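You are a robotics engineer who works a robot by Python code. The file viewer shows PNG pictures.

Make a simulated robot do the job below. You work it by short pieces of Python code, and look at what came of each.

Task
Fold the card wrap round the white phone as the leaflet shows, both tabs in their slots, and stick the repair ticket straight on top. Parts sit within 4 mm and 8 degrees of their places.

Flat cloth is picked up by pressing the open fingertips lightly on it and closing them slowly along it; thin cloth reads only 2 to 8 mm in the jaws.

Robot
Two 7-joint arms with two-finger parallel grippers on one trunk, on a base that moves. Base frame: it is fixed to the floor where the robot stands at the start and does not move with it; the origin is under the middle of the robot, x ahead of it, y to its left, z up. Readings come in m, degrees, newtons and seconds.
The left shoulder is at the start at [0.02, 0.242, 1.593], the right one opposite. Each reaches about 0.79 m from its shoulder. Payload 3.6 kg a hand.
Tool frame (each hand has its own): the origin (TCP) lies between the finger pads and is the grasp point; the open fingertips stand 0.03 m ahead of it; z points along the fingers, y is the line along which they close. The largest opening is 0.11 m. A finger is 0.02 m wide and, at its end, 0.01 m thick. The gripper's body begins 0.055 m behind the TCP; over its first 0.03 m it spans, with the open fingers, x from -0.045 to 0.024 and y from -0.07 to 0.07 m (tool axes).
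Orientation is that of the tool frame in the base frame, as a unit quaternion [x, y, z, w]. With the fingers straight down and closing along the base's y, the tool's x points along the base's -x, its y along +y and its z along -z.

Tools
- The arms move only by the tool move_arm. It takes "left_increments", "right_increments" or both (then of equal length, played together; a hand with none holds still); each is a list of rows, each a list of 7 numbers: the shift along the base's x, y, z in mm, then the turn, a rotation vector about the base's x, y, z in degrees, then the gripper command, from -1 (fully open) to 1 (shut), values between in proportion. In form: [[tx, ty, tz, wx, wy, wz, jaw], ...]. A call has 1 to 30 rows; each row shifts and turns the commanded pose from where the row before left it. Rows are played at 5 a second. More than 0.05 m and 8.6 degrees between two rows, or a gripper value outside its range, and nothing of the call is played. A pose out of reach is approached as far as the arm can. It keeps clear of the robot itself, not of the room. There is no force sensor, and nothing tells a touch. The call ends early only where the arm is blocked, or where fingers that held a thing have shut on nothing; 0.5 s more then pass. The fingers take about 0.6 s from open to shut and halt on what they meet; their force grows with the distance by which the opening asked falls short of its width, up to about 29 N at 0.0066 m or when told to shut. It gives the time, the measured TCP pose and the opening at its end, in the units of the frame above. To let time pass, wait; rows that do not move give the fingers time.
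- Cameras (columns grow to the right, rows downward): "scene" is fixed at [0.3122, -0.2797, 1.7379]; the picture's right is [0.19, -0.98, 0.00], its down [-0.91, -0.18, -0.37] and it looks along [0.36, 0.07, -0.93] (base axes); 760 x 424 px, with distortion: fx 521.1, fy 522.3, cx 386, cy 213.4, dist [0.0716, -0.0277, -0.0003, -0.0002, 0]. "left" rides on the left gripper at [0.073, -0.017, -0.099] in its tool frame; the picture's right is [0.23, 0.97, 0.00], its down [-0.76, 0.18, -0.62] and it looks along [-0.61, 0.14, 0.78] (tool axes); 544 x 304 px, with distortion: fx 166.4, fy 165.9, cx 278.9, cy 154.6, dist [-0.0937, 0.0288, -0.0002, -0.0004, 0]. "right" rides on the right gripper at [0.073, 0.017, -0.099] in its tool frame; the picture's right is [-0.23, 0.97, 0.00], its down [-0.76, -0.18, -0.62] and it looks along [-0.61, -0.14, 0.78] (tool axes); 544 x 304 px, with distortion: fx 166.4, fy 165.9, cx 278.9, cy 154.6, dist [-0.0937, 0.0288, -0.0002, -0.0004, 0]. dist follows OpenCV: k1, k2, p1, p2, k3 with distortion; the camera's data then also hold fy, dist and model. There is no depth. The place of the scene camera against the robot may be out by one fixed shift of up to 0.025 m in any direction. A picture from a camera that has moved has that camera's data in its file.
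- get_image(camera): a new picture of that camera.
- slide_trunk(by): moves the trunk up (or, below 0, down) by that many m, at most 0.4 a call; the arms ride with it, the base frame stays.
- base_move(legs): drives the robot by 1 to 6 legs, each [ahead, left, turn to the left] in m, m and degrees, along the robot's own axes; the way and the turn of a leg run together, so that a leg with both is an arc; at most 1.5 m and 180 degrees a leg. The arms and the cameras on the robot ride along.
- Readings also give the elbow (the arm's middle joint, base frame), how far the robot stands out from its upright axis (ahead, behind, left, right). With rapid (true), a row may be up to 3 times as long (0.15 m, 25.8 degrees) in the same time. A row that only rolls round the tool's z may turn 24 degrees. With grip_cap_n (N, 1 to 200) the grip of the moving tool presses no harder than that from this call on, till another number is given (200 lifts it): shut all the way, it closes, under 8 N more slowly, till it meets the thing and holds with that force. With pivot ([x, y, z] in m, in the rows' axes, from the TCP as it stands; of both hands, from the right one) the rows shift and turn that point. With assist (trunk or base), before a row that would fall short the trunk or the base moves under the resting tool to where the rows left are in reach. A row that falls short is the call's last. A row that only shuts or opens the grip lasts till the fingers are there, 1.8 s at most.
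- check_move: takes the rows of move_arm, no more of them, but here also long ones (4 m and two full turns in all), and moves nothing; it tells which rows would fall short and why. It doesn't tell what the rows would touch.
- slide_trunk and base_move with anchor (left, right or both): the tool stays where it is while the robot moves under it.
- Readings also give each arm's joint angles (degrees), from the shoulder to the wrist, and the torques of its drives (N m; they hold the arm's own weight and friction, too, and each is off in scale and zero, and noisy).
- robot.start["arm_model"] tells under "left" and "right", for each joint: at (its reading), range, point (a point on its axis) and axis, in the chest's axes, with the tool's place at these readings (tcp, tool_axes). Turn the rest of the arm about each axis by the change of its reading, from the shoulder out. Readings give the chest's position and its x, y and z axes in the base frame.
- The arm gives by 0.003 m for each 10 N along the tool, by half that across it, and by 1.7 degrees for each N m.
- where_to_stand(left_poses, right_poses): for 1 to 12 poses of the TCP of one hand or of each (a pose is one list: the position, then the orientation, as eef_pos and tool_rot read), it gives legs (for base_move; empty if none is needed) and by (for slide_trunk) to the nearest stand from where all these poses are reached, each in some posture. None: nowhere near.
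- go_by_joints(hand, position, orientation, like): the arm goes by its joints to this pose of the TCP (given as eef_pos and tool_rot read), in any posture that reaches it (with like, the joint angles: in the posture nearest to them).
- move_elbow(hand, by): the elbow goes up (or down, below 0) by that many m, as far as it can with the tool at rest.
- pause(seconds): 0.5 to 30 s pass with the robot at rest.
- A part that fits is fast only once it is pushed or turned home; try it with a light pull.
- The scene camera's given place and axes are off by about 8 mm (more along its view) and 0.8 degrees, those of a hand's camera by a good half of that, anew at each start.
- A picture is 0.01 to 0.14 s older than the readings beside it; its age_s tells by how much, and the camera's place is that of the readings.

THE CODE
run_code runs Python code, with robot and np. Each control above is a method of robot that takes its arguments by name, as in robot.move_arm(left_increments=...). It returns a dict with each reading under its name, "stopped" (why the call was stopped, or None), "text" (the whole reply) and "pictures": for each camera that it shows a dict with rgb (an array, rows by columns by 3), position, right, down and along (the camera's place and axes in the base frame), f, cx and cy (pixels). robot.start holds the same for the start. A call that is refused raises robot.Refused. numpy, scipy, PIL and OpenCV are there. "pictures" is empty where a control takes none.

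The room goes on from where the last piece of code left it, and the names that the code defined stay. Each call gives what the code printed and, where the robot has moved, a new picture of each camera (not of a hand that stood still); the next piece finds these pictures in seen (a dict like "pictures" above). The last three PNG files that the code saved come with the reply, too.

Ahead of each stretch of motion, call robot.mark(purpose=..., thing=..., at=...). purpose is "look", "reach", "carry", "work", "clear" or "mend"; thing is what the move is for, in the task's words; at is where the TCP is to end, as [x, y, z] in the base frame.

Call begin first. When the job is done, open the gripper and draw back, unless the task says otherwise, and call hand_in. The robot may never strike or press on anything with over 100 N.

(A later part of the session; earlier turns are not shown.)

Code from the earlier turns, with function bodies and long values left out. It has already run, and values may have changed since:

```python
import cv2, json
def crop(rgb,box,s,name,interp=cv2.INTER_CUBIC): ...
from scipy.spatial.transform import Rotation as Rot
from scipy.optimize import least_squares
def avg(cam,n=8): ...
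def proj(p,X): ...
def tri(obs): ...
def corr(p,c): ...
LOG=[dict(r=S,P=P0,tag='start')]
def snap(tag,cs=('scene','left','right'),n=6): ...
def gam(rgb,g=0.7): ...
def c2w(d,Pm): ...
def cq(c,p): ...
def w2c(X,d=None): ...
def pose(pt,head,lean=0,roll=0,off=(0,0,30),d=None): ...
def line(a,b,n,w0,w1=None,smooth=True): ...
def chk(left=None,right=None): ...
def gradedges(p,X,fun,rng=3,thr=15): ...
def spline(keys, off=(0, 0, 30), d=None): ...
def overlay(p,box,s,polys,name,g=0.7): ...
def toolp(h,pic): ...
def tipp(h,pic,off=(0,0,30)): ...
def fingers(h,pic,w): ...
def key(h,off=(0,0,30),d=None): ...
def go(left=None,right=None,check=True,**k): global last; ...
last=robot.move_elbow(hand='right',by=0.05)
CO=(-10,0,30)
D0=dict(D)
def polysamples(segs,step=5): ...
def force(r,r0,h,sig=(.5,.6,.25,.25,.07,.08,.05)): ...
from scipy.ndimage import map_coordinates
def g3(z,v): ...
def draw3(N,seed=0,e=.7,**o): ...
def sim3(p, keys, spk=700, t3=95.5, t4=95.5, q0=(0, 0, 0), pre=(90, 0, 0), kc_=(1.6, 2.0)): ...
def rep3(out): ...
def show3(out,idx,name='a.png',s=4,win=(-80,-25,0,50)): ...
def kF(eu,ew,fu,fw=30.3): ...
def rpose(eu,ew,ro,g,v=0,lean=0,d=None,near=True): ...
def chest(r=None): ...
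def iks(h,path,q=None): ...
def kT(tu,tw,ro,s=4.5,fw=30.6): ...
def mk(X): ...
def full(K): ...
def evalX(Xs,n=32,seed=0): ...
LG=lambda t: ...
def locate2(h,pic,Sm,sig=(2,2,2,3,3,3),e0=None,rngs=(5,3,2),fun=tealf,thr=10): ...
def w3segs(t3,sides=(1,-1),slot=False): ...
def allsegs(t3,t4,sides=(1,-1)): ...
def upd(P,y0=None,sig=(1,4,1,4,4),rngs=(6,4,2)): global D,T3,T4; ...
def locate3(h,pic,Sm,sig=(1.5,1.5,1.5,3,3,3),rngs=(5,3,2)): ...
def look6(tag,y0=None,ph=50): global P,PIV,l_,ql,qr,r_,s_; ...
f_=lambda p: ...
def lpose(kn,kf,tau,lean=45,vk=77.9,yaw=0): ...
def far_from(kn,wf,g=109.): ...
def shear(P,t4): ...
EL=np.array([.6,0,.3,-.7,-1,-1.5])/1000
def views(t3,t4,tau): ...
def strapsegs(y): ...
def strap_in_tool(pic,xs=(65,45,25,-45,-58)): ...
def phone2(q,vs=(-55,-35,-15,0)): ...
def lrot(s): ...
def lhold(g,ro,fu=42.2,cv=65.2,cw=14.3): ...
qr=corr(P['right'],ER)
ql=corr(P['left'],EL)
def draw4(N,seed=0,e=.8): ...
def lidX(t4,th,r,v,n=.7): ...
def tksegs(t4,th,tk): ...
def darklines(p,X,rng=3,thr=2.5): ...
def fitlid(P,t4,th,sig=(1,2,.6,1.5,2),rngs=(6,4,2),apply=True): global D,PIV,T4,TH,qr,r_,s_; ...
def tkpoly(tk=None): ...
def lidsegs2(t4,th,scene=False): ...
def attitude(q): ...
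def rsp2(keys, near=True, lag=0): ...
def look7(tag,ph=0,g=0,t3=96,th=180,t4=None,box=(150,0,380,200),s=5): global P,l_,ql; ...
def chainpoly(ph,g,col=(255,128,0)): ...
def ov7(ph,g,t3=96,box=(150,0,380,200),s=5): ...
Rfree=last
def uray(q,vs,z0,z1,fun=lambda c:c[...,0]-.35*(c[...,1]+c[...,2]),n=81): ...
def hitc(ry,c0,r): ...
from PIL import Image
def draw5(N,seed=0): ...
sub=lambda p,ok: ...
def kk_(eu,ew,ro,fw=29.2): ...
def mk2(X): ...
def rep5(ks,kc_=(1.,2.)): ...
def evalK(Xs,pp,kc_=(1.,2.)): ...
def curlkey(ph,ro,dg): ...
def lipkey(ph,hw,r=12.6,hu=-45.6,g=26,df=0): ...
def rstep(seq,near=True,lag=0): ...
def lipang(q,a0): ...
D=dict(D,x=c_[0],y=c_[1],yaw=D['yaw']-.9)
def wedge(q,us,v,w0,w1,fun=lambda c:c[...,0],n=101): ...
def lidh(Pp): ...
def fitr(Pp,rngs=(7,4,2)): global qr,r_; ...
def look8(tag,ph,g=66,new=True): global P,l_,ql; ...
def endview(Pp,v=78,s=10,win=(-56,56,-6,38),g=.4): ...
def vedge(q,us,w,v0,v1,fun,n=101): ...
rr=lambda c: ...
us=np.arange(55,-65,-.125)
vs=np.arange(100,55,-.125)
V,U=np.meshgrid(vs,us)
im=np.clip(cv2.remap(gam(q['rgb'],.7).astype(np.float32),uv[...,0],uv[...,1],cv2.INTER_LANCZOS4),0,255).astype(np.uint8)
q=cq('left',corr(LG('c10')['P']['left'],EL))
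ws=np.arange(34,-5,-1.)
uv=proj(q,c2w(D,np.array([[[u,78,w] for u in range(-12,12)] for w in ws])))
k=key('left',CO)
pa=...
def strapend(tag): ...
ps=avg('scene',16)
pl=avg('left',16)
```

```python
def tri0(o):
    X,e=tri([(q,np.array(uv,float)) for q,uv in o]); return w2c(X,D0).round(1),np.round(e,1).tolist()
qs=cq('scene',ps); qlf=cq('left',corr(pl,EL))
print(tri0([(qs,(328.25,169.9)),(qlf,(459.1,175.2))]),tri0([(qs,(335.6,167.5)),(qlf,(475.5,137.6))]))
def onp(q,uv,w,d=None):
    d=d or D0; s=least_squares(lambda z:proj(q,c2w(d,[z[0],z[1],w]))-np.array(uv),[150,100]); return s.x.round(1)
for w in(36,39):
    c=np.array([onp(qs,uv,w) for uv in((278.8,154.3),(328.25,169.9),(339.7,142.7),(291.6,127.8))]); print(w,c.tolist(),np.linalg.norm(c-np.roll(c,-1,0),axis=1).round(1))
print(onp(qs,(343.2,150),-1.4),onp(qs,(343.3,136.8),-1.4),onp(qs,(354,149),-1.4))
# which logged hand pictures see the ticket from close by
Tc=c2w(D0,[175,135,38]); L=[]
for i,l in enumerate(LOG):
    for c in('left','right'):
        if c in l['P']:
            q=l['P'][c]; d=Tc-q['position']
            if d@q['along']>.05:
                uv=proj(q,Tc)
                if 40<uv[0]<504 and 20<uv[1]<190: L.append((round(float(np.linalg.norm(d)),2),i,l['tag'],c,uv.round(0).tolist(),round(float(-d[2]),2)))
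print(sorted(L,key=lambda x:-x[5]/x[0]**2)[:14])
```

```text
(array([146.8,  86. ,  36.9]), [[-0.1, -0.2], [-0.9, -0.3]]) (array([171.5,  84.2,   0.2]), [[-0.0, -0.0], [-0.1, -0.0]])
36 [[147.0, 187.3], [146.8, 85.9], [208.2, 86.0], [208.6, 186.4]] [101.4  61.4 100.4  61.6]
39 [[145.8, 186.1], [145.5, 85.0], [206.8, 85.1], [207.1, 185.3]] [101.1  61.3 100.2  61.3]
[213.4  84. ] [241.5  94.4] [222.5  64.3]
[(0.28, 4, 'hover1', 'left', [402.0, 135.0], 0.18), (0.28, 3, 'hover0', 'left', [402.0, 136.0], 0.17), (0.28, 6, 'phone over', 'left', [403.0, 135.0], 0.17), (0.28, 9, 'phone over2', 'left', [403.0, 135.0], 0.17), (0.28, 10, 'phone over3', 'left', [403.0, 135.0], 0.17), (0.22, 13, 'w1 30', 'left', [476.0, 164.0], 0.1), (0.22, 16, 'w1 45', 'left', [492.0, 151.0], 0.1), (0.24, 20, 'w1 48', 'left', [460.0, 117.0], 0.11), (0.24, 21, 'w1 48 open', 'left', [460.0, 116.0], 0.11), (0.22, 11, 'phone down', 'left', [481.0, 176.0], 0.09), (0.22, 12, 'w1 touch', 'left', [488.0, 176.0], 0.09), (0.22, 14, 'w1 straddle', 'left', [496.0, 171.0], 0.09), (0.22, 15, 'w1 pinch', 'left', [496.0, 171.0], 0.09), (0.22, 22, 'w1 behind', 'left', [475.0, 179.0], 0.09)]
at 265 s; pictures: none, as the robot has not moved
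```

```python
k=key('left',d=D0); print(np.round(k,1))
pa=spline([k,(2,k[1]+1,k[2]+12,k[3]+2,k[4],40,0,40),(5,k[1]+22,k[2]+40,45,k[4]+16,35,0,55),(11,108,130,72,146,15,0,100),(17,156,136,60,180,0,0,110)],d=D0)
chk(pa); q_=iks('left',pa[::2]); q_=iks('left',[pose([157,136,34.5],180,0,0,d=D0)],q_)
iks('left',line(pose([157,136,55],180,0,0,d=D0),pose([-20,0,30],180),5,100),q_)
print([j['range'] for j in robot.start['arm_model']['left']['joints']] if 'joints' in robot.start['arm_model']['left'] else robot.start['arm_model']['left'])
```

```text
[ 0.   7.  50.  15.6 86.4 40.   0.  40. ]
every row is in reach
[ 23.  30. -46.  83.  94. -72. -52.] 0.0001 elbow [-247.  359.  264.] wrist [ -1. 229. 185.]
[ 22.  32. -45.  86.  93. -72. -49.] 0.0 elbow [-252.  371.  269.] wrist [ -4. 242. 195.]
[ 21.  36. -44.  95.  83. -69. -29.] 0.0 elbow [-261.  390.  278.] wrist [-16. 245. 225.]
[ 23.  36. -44.  98.  72. -73.  -7.] 0.0 elbow [-254.  391.  281.] wrist [-12. 235. 250.]
[ 28.  33. -45.  97.  67. -84.  16.] 0.0 elbow [-229.  376.  282.] wrist [ 12. 216. 272.]
[ 33.  27. -45.  90.  67. -95.  34.] 0.0 elbow [-199.  352.  285.] wrist [ 46. 197. 284.]
[  38.   22.  -45.   82.   68. -102.   47.] 0.0001 elbow [-173.  326.  290.] wrist [ 79. 184. 288.]
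[  42.   17.  -44.   71.   69. -107.   56.] 0.0001 elbow [-149.  301.  300.] wrist [113. 178. 287.]
[  47.   12.  -43.   58.   70. -107.   61.] 0.0001 elbow [-127.  277.  313.] wrist [142. 177. 280.]
[  47.   10.  -44.   52.   66. -100.   56.] 0.0 elbow [-125.  267.  313.] wrist [143. 178. 254.]
[  43.   12.  -44.   64.   69. -109.   66.] 0.0001 elbow [-141.  274.  298.] wrist [120. 152. 271.]
[  38.   11.  -46.   73.   68. -113.   75.] 0.0001 elbow [-162.  266.  279.] wrist [ 83. 112. 266.]
[  33.    9.  -50.   80.   67. -116.   83.] 0.0001 elbow [-181.  252.  262.] wrist [ 41.  66. 259.]
[  30.    6.  -53.   84.   64. -118.   89.] 0.0 elbow [-198.  234.  250.] wrist [  3.  25. 254.]
[  28.    3.  -56.   85.   62. -119.   92.] 0.0 elbow [-208.  220.  245.] wrist [-20.   0. 250.]
{'at': [2.32, -1.96, -37.98, 87.26, 35.32, -109.86, 73.48], 'range': [[-66.0, 170.0], [-23.0, 147.0], [-147.0, 147.0], [2.0, 144.0], [-164.0, 164.0], [-164.0, 164.0], [-172.0, 172.0]], 'point': [[0.0196, 0.1738, 0.0002], [0.0196, 0.2418, 0.0002], [0.0234, 0.2386, -0.0932], [0.0553, 0.2132, -0.3098], [0.128, 0.1563, -0.3384], [0.2822, 0.0357, -0.3374], [0.2823, 0.0357, -0.3924]], 'axis': [[0.0, -1.0, 0.0001], [0.9992, 0.0, 0.0407], [-0.0407, 0.0342, 0.9986], [-0.616, -0.7878, 0.0019], [-0.7878, 0.616, -0.0054], [-0.8308, -0.2461, 0.4992], [-0.0012, 0.0, 1.0]], 'slides': [False, False, False, False, False, False, False], 'tcp': [0.2825, 0.0357, -0.5274], 'tool_axes': [[-1.0, 0.0001, -0.0011], [0.0001, 1.0, 0.0], [0.0012, 0.0, -1.0]]}
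at 265 s; pictures: scene
```

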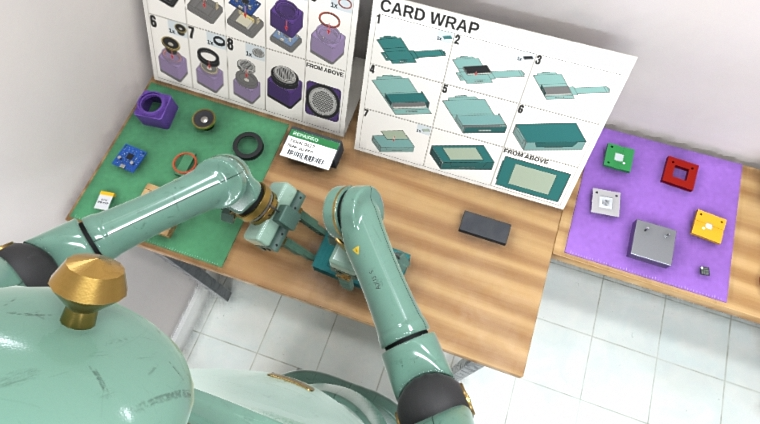

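```python
pr_=rstep([(2,0,0,0,83),(4,0.4,4,0,83),(6,-5.8,4.6,0,91),(17,-5.8,4.6,0,91)])
pr_=[(p,R,77 if i<4 else 86 if i==4 else 91) for i,(p,R,_) in enumerate(pr_)]
print([w2c(p+R@np.array([0,0,.03])).round(1) for p,R,_ in pr_[:7]],np.round(key('right'),1))
robot.mark(purpose='reach',thing='repair ticket',at=[float(x) for x in pa[-1][0]])
go(pa,pr_); GG=91
P=snap('t0'); fitr(P); w=last['right_grip_width']*1000
print('FR',force(last,Rfree,'right')[0],'gap',w,'near',tipp('right',qr,(0,w/2,30)).round(1),'far',tipp('right',qr,(0,-w/2,30)).round(1),attitude(qr),strapend('t0'))
crop(gam(P['right']['rgb'],.7),(170,0,380,200),5,'a.png',cv2.INTER_LANCZOS4)
crop(gam(P['left']['rgb'],.7),(150,20,400,220),5,'b.png',cv2.INTER_LANCZOS4)
crop(gam(P['scene']['rgb'],.6),(295,215,420,310),9,'c.png',cv2.INTER_LANCZOS4)
```

```text
[array([-1.8,  7.5,  0.7]), array([-1.8,  7.5,  0.7]), array([-1.6,  7.5,  2.6]), array([-1.4,  7.5,  4.7]), array([-2.5,  7.5,  5. ]), array([-3.6,  7.5,  5. ]), array([-3.6,  7.5,  5. ])] [  0.   -1.8   7.5   0.7 -90.    0.   -4.5  77. ]
t 269.8 []
  left tip [139.5 178.1  58.4] err [-3.2  0.5 -1.6] [ 0.2 -0.1 -0. ] w 0.108 
     q [45.4, 12.1, -41.6, 59.9, 68.6, -108.3, 62.0] tau [14.98, 0.35, 3.09, 5.46, -0.01, 0.08, 0.01]
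  right tip [-5.4  5.7  7.6] err [-1.5 -1.6  2.6] [-0.2  0.4 -0. ] w 0.0908 
     q [24.5, -8.1, -41.3, 70.8, 151.7, 117.9, 95.7] tau [10.04, -5.55, 0.74, 5.66, -0.03, 0.25, -0.08]
right fit [26, 52] 1.21 [-0.3 -1.9  0.3  7.1 -8.8 -5.8]
FR [-1.  -0.3  1.8] gap 90.80000000000001 near [-52.    5.4  10.5] far [38.4  5.4  2. ] [-90.    0.2  -5.4] (np.float64(80.15), np.float64(77.75), np.float64(-78.65))
at 270 s; pictures: scene, right, left, a.png, b.png, c.png
```

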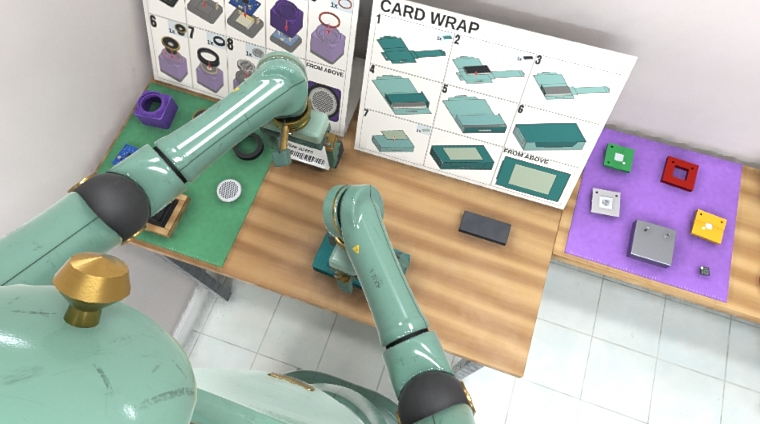

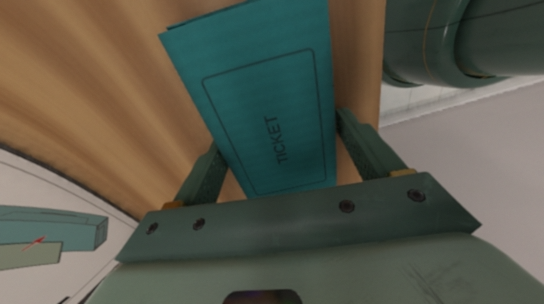

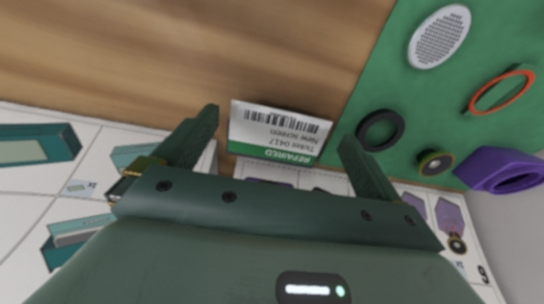

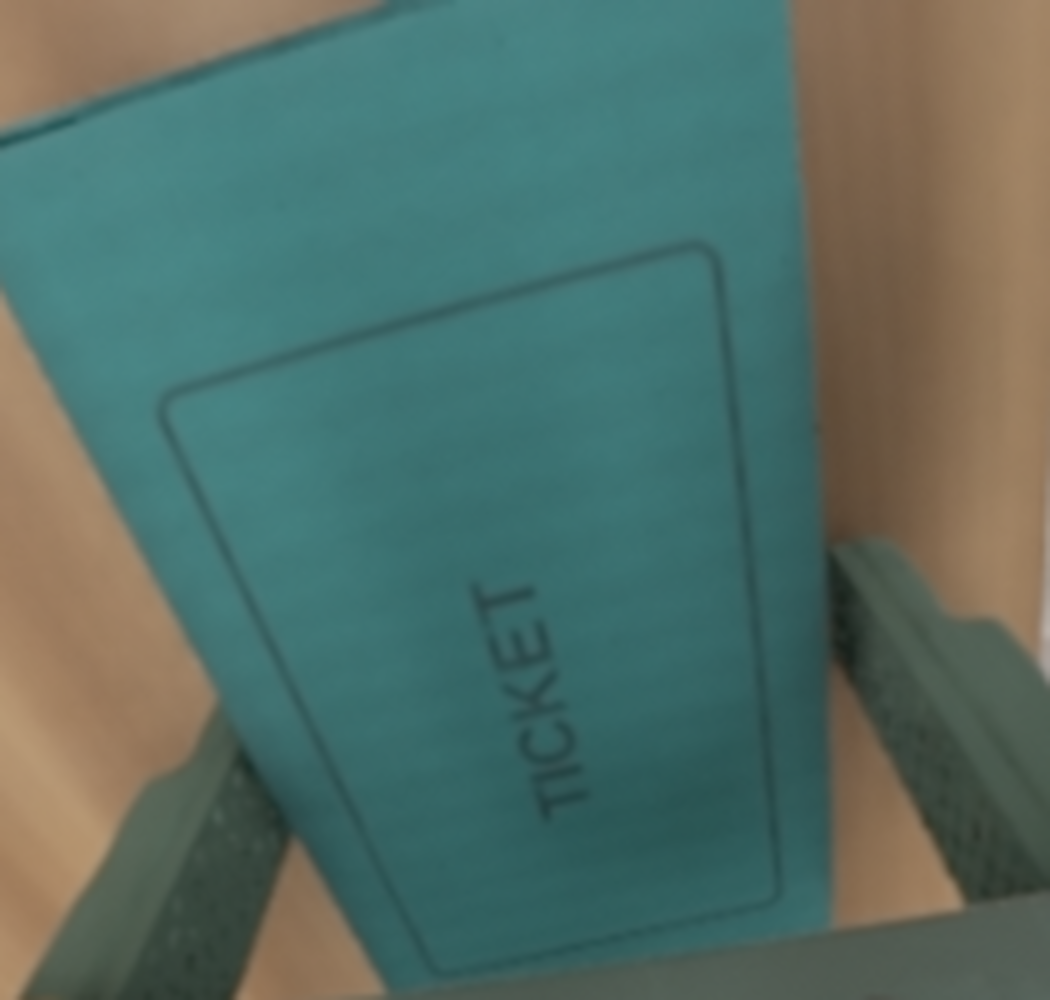

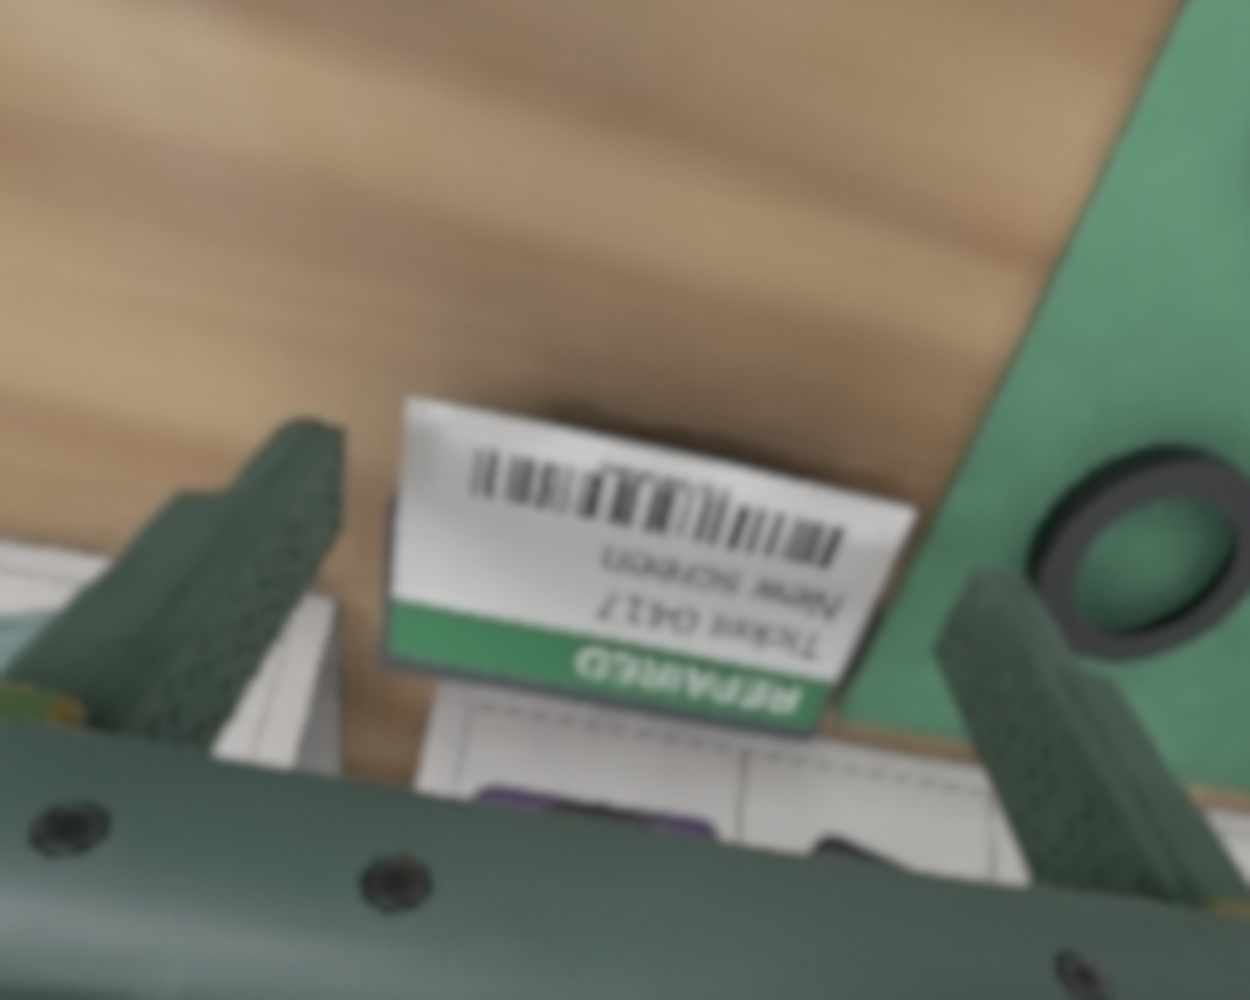

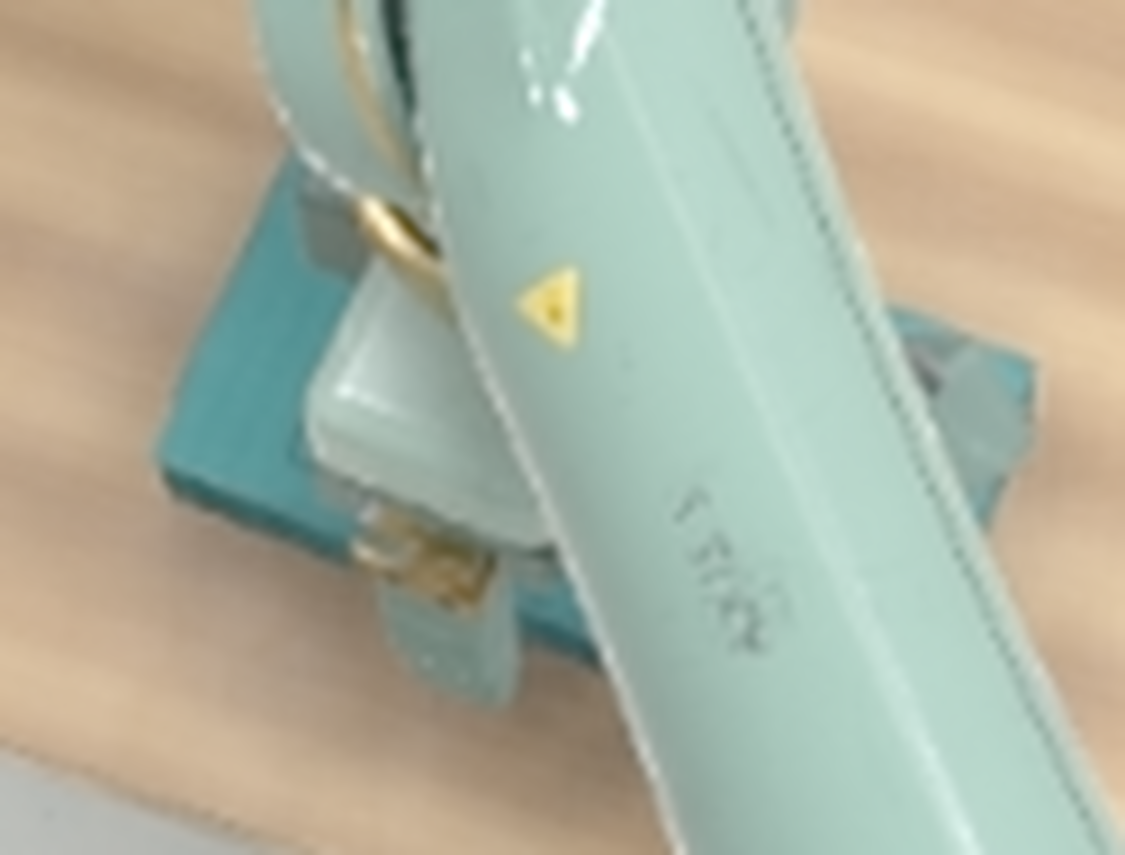

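```python
Lfree=last; Rfree=last
def tkS(y,d=None,n=(16,10)):
    # y: u,v,w,yaw,width,length,pitch,roll
    a,b=y[4]/2,y[5]/2
    S=polysamples([([-a,-b,0],[-a,b,0],[-1,0,0],n[0]),([a,-b,0],[a,b,0],[1,0,0],n[0]),([-a,-b,0],[a,-b,0],[0,-1,0],n[1]),([-a,b,0],[a,b,0],[0,1,0],n[1])])
    R=Rot.from_euler('ZYX',[y[3],y[6],y[7]],degrees=True).as_matrix(); return c2w(d or D0,S@R.T+y[:3])
def tkO(y,d=None):
    a,b=y[4]/2,y[5]/2; R=Rot.from_euler('ZYX',[y[3],y[6],y[7]],degrees=True).as_matrix(); return [(c2w(d or D0,np.array([[-a,-b,0],[-a,b,0],[a,b,0],[a,-b,0],[-a,-b,0]])@R.T+y[:3]),(255,0,0))]
def fittk(y0,vs,sg,d=None,rngs=(5,3,1.5),fun=lambda c:-c[...,1],thr=10):
    y0=np.array(y0,float); y=y0.copy()
    for rng in rngs:
        M=[gradedges(p,tkS(y,d),fun,rng,thr) for p in vs]
        def rs(z):
            X=tkS(z,d)[:,0]; r=np.concatenate([((proj(p,X[m[:,0].astype(int)])-m[:,1:3])*m[:,3:5]).sum(1)/.2 for p,m in zip(vs,M) if len(m)]); return np.r_[np.sign(r)*np.sqrt(4*np.log1p(r*r/4)),(z-y0)/sg]
        s=least_squares(rs,y); y=s.x
    print([len(m) for m in M],s.fun.std().round(2),y.round(2)); return y
pl2=avg('left',12); ql=corr(pl2,EL); l_=cq('left',ql)
y0=[177,136,37,0,60,100,0,0]
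ya=fittk(y0,[l_],np.array([5,5,5,3,.01,.01,.01,.01])); yb=fittk(y0,[l_],np.array([5,5,5,3,1,.01,2,2])); yc=fittk(y0,[l_,qs],np.array([5,5,5,3,2,2,.01,.01])); yd=fittk(y0,[qs],np.array([5,5,.01,3,2,2,.01,.01]),rngs=(2,1.5))
p,R=toolp('left',ql); print('tip',w2c(p+R@[0,0,.03],D0).round(1),np.round(key('left',d=D0),1))
overlay(l_,(190,80,370,180),6,tkO(ya)+fingers('left',ql,108),'a.png',.7); overlay(qlf,(434,114,544,209),9,tkO(yc),'b.png',.5)
```

```text
[47] 1.25 [175.03 136.85  38.03   0.2   60.   100.    -0.    -0.  ]
[52] 1.33 [173.89 137.06  38.13  -0.19  58.05 100.     0.51  -0.89]
[45, 47] 1.18 [177.68 137.18  34.34  -0.02  62.05 102.15   0.     0.  ]
[48] 1.08 [176.68 135.96  37.    -0.06  61.22 101.27   0.    -0.  ]
tip [153.7 136.7  57.9] [  0. 156. 136.  60. 180.   0.   0. 110.]
at 270 s; pictures: a.png, b.png
```

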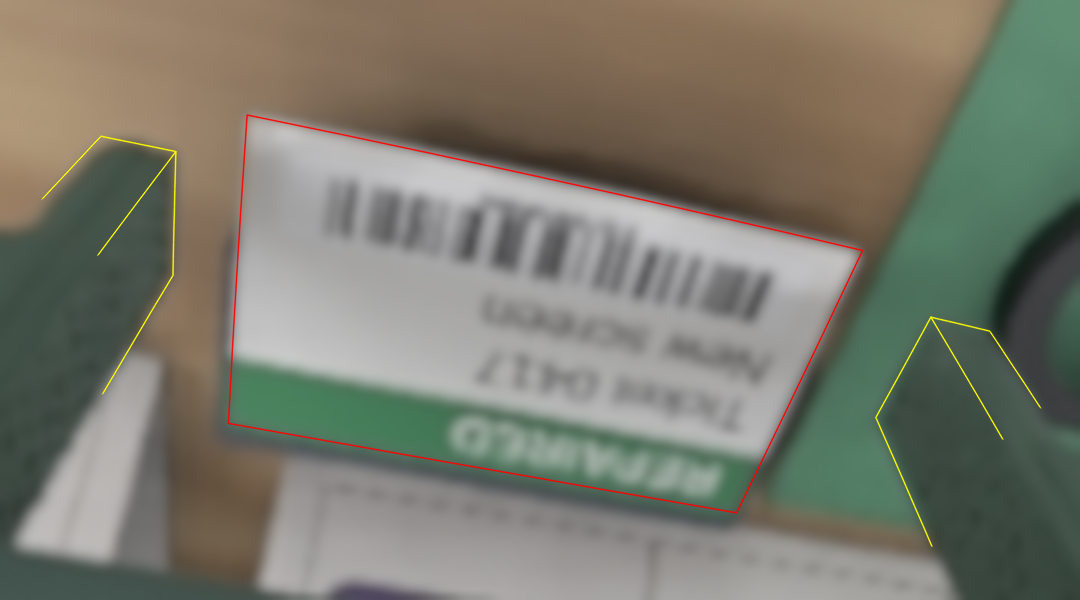

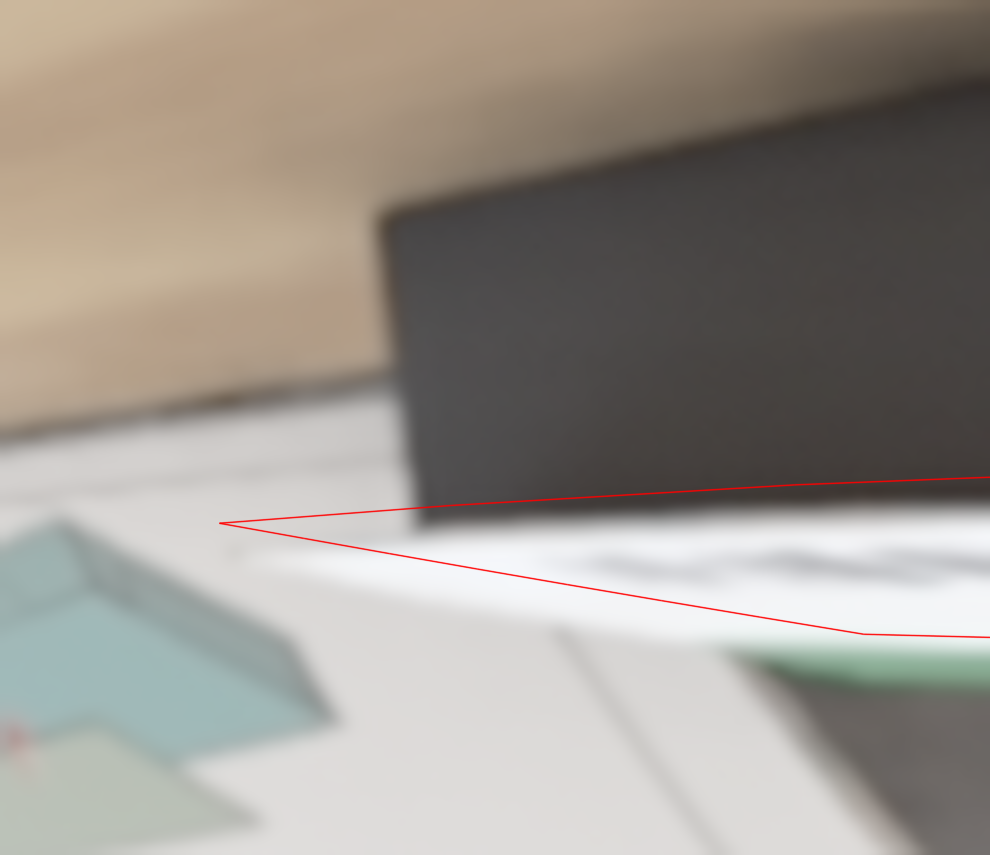

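```python
k=key('right'); print(np.round(k,1))
pr_=spline([k,(2,-1,7.5,9,-90,0,-4,104),(6,0,3,48,-90,2,-1,104),(10,-20,-80,72,-90,13,4,104),(14,-42,-160,75,-90,25,9,104)])
k=key('left',d=D0)
pa=spline([k,(4,159,136.3,43,180,0,0,110),(7,159.6,136.3,35.8,180,0,0,110),(14,159.6,136.3,35.8,180,0,0,110)],d=D0)
robot.mark(purpose='reach',thing='repair ticket',at=[float(x) for x in pa[-1][0]])
go(pa,pr_)
P=snap('t1',n=10); ql=corr(P['left'],EL); l_=cq('left',ql)
ya=fittk(y0,[l_],np.array([5,5,5,3,.01,.01,.01,.01])); yb=fittk(y0,[l_],np.array([5,5,5,3,1,.01,2,2]))
p,R=toolp('left',ql); print('tip',w2c(p+R@[0,0,.03],D0).round(1),[w2c(p+R@np.array(o)/1000,D0).round(1) for o in((10,54,30),(-10,54,30),(10,-54,30),(-10,-54,30))],force(last,Lfree,'left')[0])
overlay(l_,(190,80,370,180),6,tkO(ya)+fingers('left',ql,108),'a.png',.7)
crop(gam(P['scene']['rgb'],.6),(295,215,420,310),9,'c.png',cv2.INTER_LANCZOS4)
crop(gam(P['right']['rgb'][::-1,::-1],.5),(220,95,360,185),8,'b.png',cv2.INTER_LANCZOS4)
```

```text
[  0.   -3.6   7.5   5.  -90.    0.   -4.5  91. ]
t 273.0 []
  left tip [143.6 178.9  35.5] err [-2.6  0.8 -0.3] [ 0.2 -0.2 -0. ] w 0.108 
     q [46.2, 10.4, -42.7, 52.7, 65.2, -101.2, 56.6] tau [15.37, -0.47, 2.76, 4.99, -0.06, 0.12, 0.0]
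  right tip [ -45.1 -163.4   78.4] err [-3.1 -3.4  3.5] [-0.2  0.   0.1] w 0.1035 
     q [-9.3, -3.8, 3.0, 121.0, 159.8, 121.8, 54.5] tau [3.92, -0.49, -0.23, 5.48, 0.34, 0.12, -0.1]
[43] 1.2 [174.91 137.3   38.62   0.06  60.   100.    -0.    -0.  ]
[47] 1.41 [173.65 138.29  39.81  -1.2   58.82 100.     0.06  -3.59]
tip [157.5 138.5  35.7] [array([147.5, 192.5,  36.1]), array([167.5, 192.5,  36.1]), array([147.4,  84.5,  35.3]), array([167.4,  84.5,  35.3])] [ 0.5  0.  -1.2]
at 273 s; pictures: scene, right, left, a.png, c.png, b.png
```

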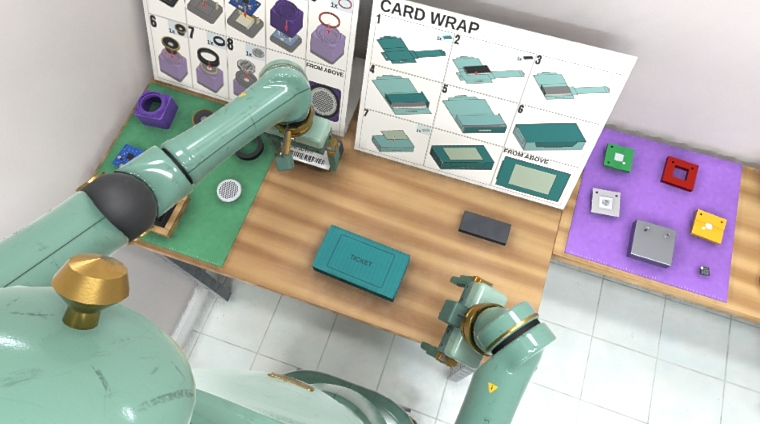

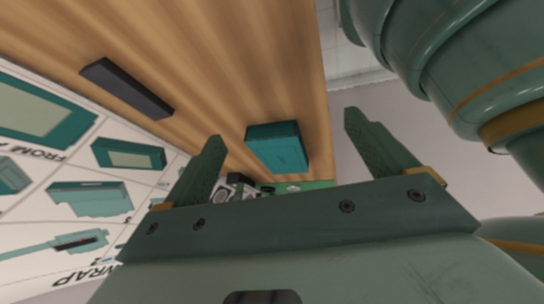

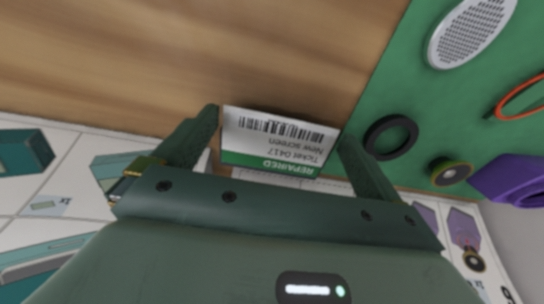

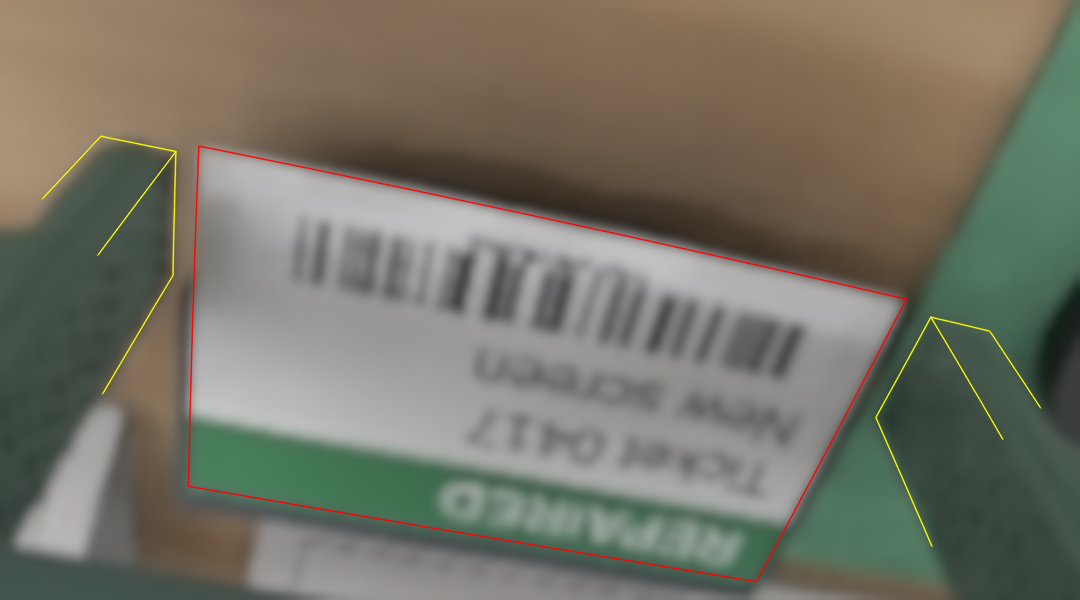

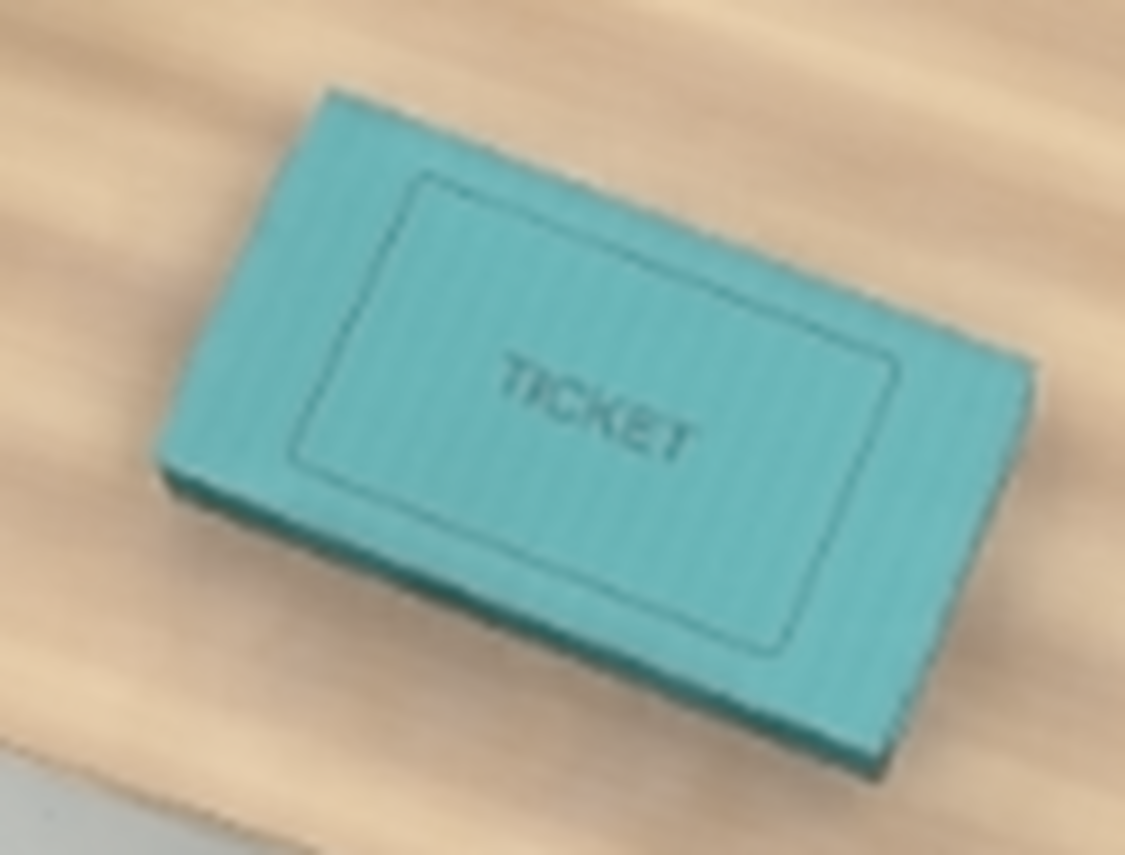

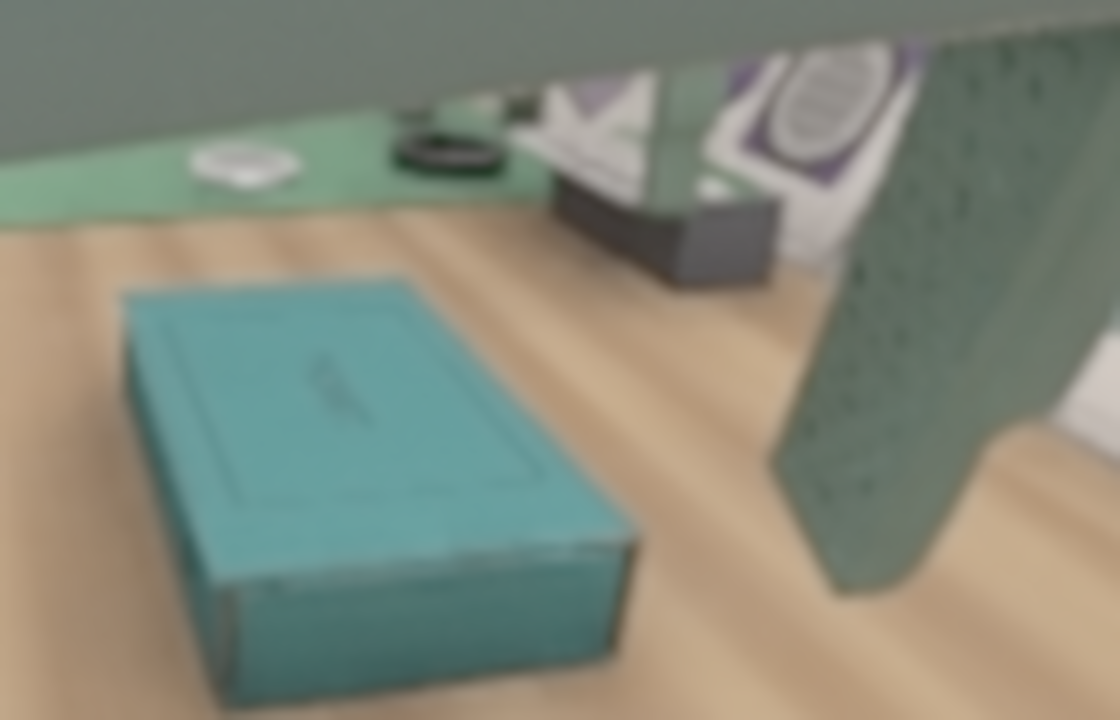

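```python
k=key('left',d=D0)
pa=spline([k,(2,159.6,135.3,34.4,180,0,0.3,110),(4,159.6,135.3,34.4,180,0,0.3,110)],d=D0)
p,R,_=pa[-1]; print([w2c(p+R@np.array(o)/1000,D0).round(1) for o in((0,54,30),(0,-54,30))])
assert w2c(p+R@[0,.054,.03],D0)[2]<w2c(p+R@[0,-.054,.03],D0)[2]
pa=[(p,R,g) for (p,R,_),g in zip(pa,[110,110,103,97.3])]
robot.mark(purpose='reach',thing='repair ticket',at=[float(x) for x in pa[-1][0]])
go(pa,None)
def lookt(tag,y0,d=None,sg=(5,5,5,3,.01,.01,.01,.01)):
    global P,ql,l_,ya
    P=snap(tag,n=10); ql=corr(P['left'],EL); l_=cq('left',ql); d=d or D0; g=last['left_grip_width']*1000
    ya=fittk(y0,[l_],np.array(sg),d)
    p,R=toolp('left',ql); print('tip',w2c(p+R@[0,0,.03],d).round(1),[w2c(p+R@np.array(o)/1000,d).round(1) for o in((10,g/2,30),(-10,g/2,30),(10,-g/2,30),(-10,-g/2,30))],force(last,Lfree,'left')[0])
    overlay(l_,(190,80,370,180),6,tkO(ya,d)+fingers('left',ql,g),'a.png',.7)
    crop(gam(P['right']['rgb'][::-1,::-1],.5),(220,95,360,185),8,'b.png',cv2.INTER_LANCZOS4)
lookt('t2',[175,137,38,0,60,100,0,0])
```

```text
[array([159.6, 189.3,  34.1]), array([159.6,  81.3,  34.7])]
t 274.6 []
  left tip [146.1 179.4  34.1] err [-0.4  2.3 -0.3] [ 0.2 -0.5  0.1] w 0.1 
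     q [46.2, 10.3, -42.6, 52.4, 65.0, -100.3, 56.0] tau [14.86, -0.4, 2.71, 5.62, 0.35, -0.11, 0.07]
[42] 1.19 [173.43 135.42  38.88   0.19  60.   100.    -0.    -0.  ]
tip [157.3 135.6  34.5] [array([147.3, 185.6,  34.4]), array([167.3, 185.6,  34.5]), array([147.4,  85.6,  34.5]), array([167.4,  85.6,  34.6])] [-2.6 -0.8  1.7]
at 275 s; pictures: scene, left, a.png, b.png
```

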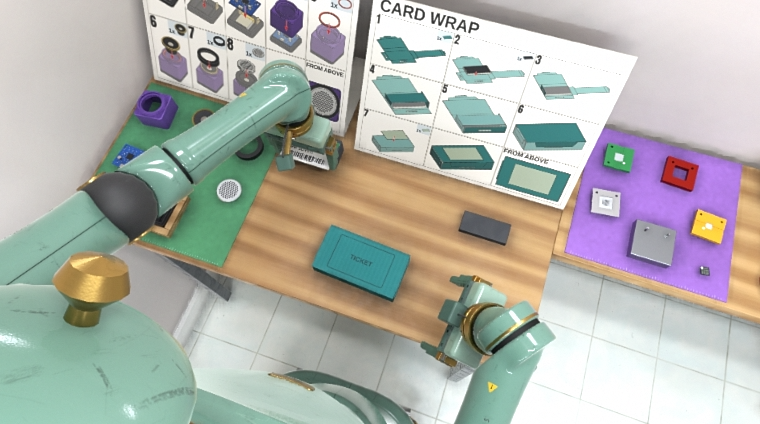

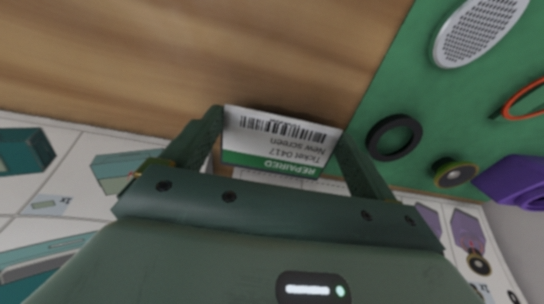

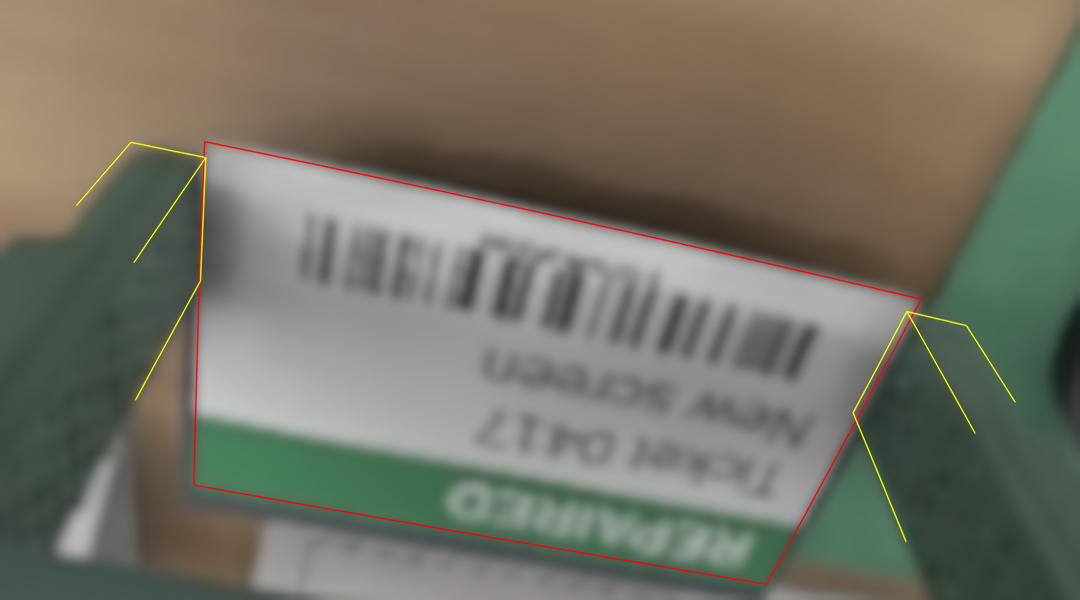

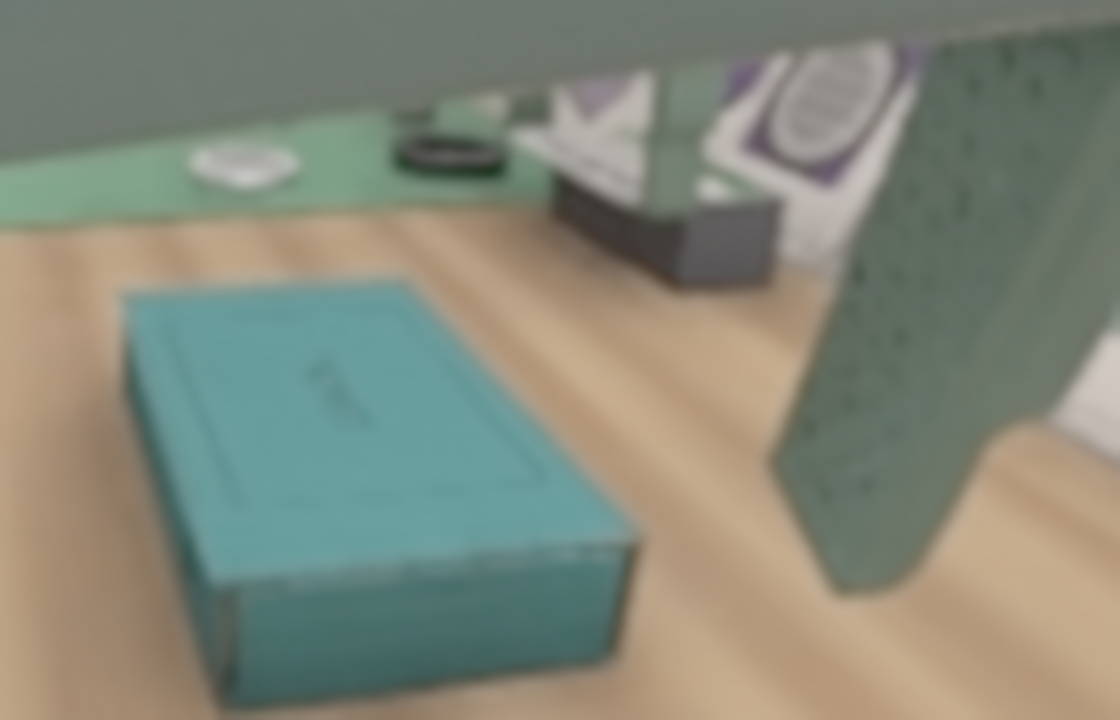

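```python
TF=(-47,0,27.5); k=key('left',TF,D0); print(np.round(k,1))
pa=spline([k,(1,k[1]+.5,k[2]+.5,k[3],180,0,.3,94),(4,k[1]+1,k[2]+.8,k[3]+1,180,-3.5,.3,94),(8,k[1]-2,k[2]+.5,k[3]+15,180,-4,.3,94)],TF,D0)
robot.mark(purpose='carry',thing='repair ticket',at=[float(x) for x in pa[-1][0]])
go(pa,None)
lookt('t3',[171,136,55,0,60,100,4,0],sg=(8,8,8,3,.01,.01,4,2))
```

```text
[  0.  206.6 135.3  36.9 180.    0.    0.3  97.3]
t 276.6 ['stopped in row 6 (left hand): the held thing left the tool; the commanded pose is now the measured one']
  left tip [145.8 176.5  42.9] err [ 1.5 -0.7 -9.8] [-0.5 -0.4 -0.1] w 0.0949 
     q [49.2, 8.1, -41.3, 46.6, 68.2, -103.8, 54.7] tau [15.6, -0.22, 2.59, 5.32, 0.06, -0.02, 0.04]
Traceback (most recent call last):
  File "code228", line 4, in <module>
    go(pa,None)
    ~~^^^^^^^^^
  File "code26", line 15, in go
    if odd: raise RuntimeError('ended early')
            ^^^^^^^^^^^^^^^^^^^^^^^^^^^^^^^^^
RuntimeError: ended early
at 277 s; pictures: scene, left
```

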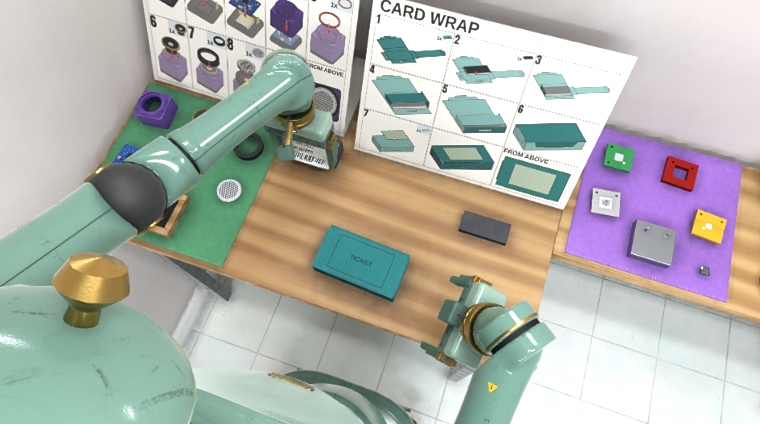

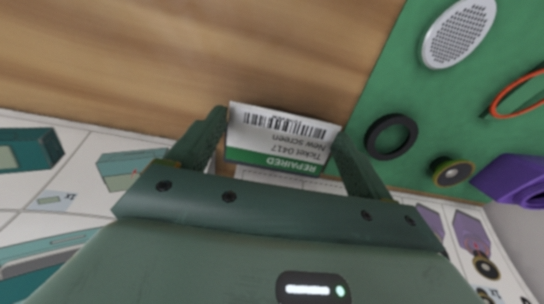

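```python
print(last['text'][:1500])
lookt('t3',[175,136,38,0,60,100,0,0],sg=(8,8,8,3,.01,.01,4,2))
ya=fittk([175,136,38,0,60,100,0,0],[l_],np.array([5,5,5,3,.01,.01,.01,.01]))
crop(gam(np.hstack([LG(t)['P']['scene']['rgb'][125:185,270:355] for t in('t1','t3')]),.7),(0,0,170,60),8,'c.png',cv2.INTER_LANCZOS4)
```

```text
t: 276.6
left_eef_pos: [0.7473, -0.0344, 0.8731]
left_tool_rot: [0.067, 0.997, -0.004, -0.031]
left_grip_width: 0.0949
left_joint angles: [49.2, 8.1, -41.3, 46.6, 68.2, -103.8, 54.7]
left_joint torques: [15.6, -0.22, 2.59, 5.32, 0.06, -0.02, 0.04]
left_elbow: [0.5052, 0.094, 1.1224]
right_eef_pos: [0.4856, -0.3411, 0.9043]
right_tool_rot: [-0.606, 0.762, 0.077, 0.214]
right_grip_width: 0.1035
right_joint angles: [-9.3, -3.8, 3.0, 121.0, 159.9, 121.7, 54.6]
right_joint torques: [4.49, 0.2, -0.35, 5.7, 0.27, 0.18, -0.06]
right_elbow: [0.1619, -0.3565, 1.0097]
left joints allow a turn about the tool's z of: [230.0, -120.0]
trunk travel left (down, up): [-0.437, 0.326]
robot x, y, heading: [0.1964, -0.1313, -7.6]
stands out: [0.607, 0.324, 0.343, 0.303]
chest position: [0.2127, -0.1355, 1.3232]
chest axes: [[0.9898, -0.1324, -0.0534], [0.1326, 0.9912, 0.0], [0.053, -0.007, 0.9986]]
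stopped in row 6 (left hand): the held thing left the tool; the commanded pose is now the measured one
[42] 1.43 [173.6  138.5   37.77  -1.84  60.   100.     1.55  -6.02]
tip [157.4 135.9  42. ] [array([147.4, 183.3,  42.1]), array([167.3, 183.3,  40.8]), array([147.4,  88.4,  43.2]), array([167.4,  88.4,  41.9])] [-0.8 -0.1  0.6]
[44] 1.46 [173.69 137.47  38.64   0.49  60.   100.    -0.    -0.  ]
at 277 s; pictures: a.png, b.png, c.png
```

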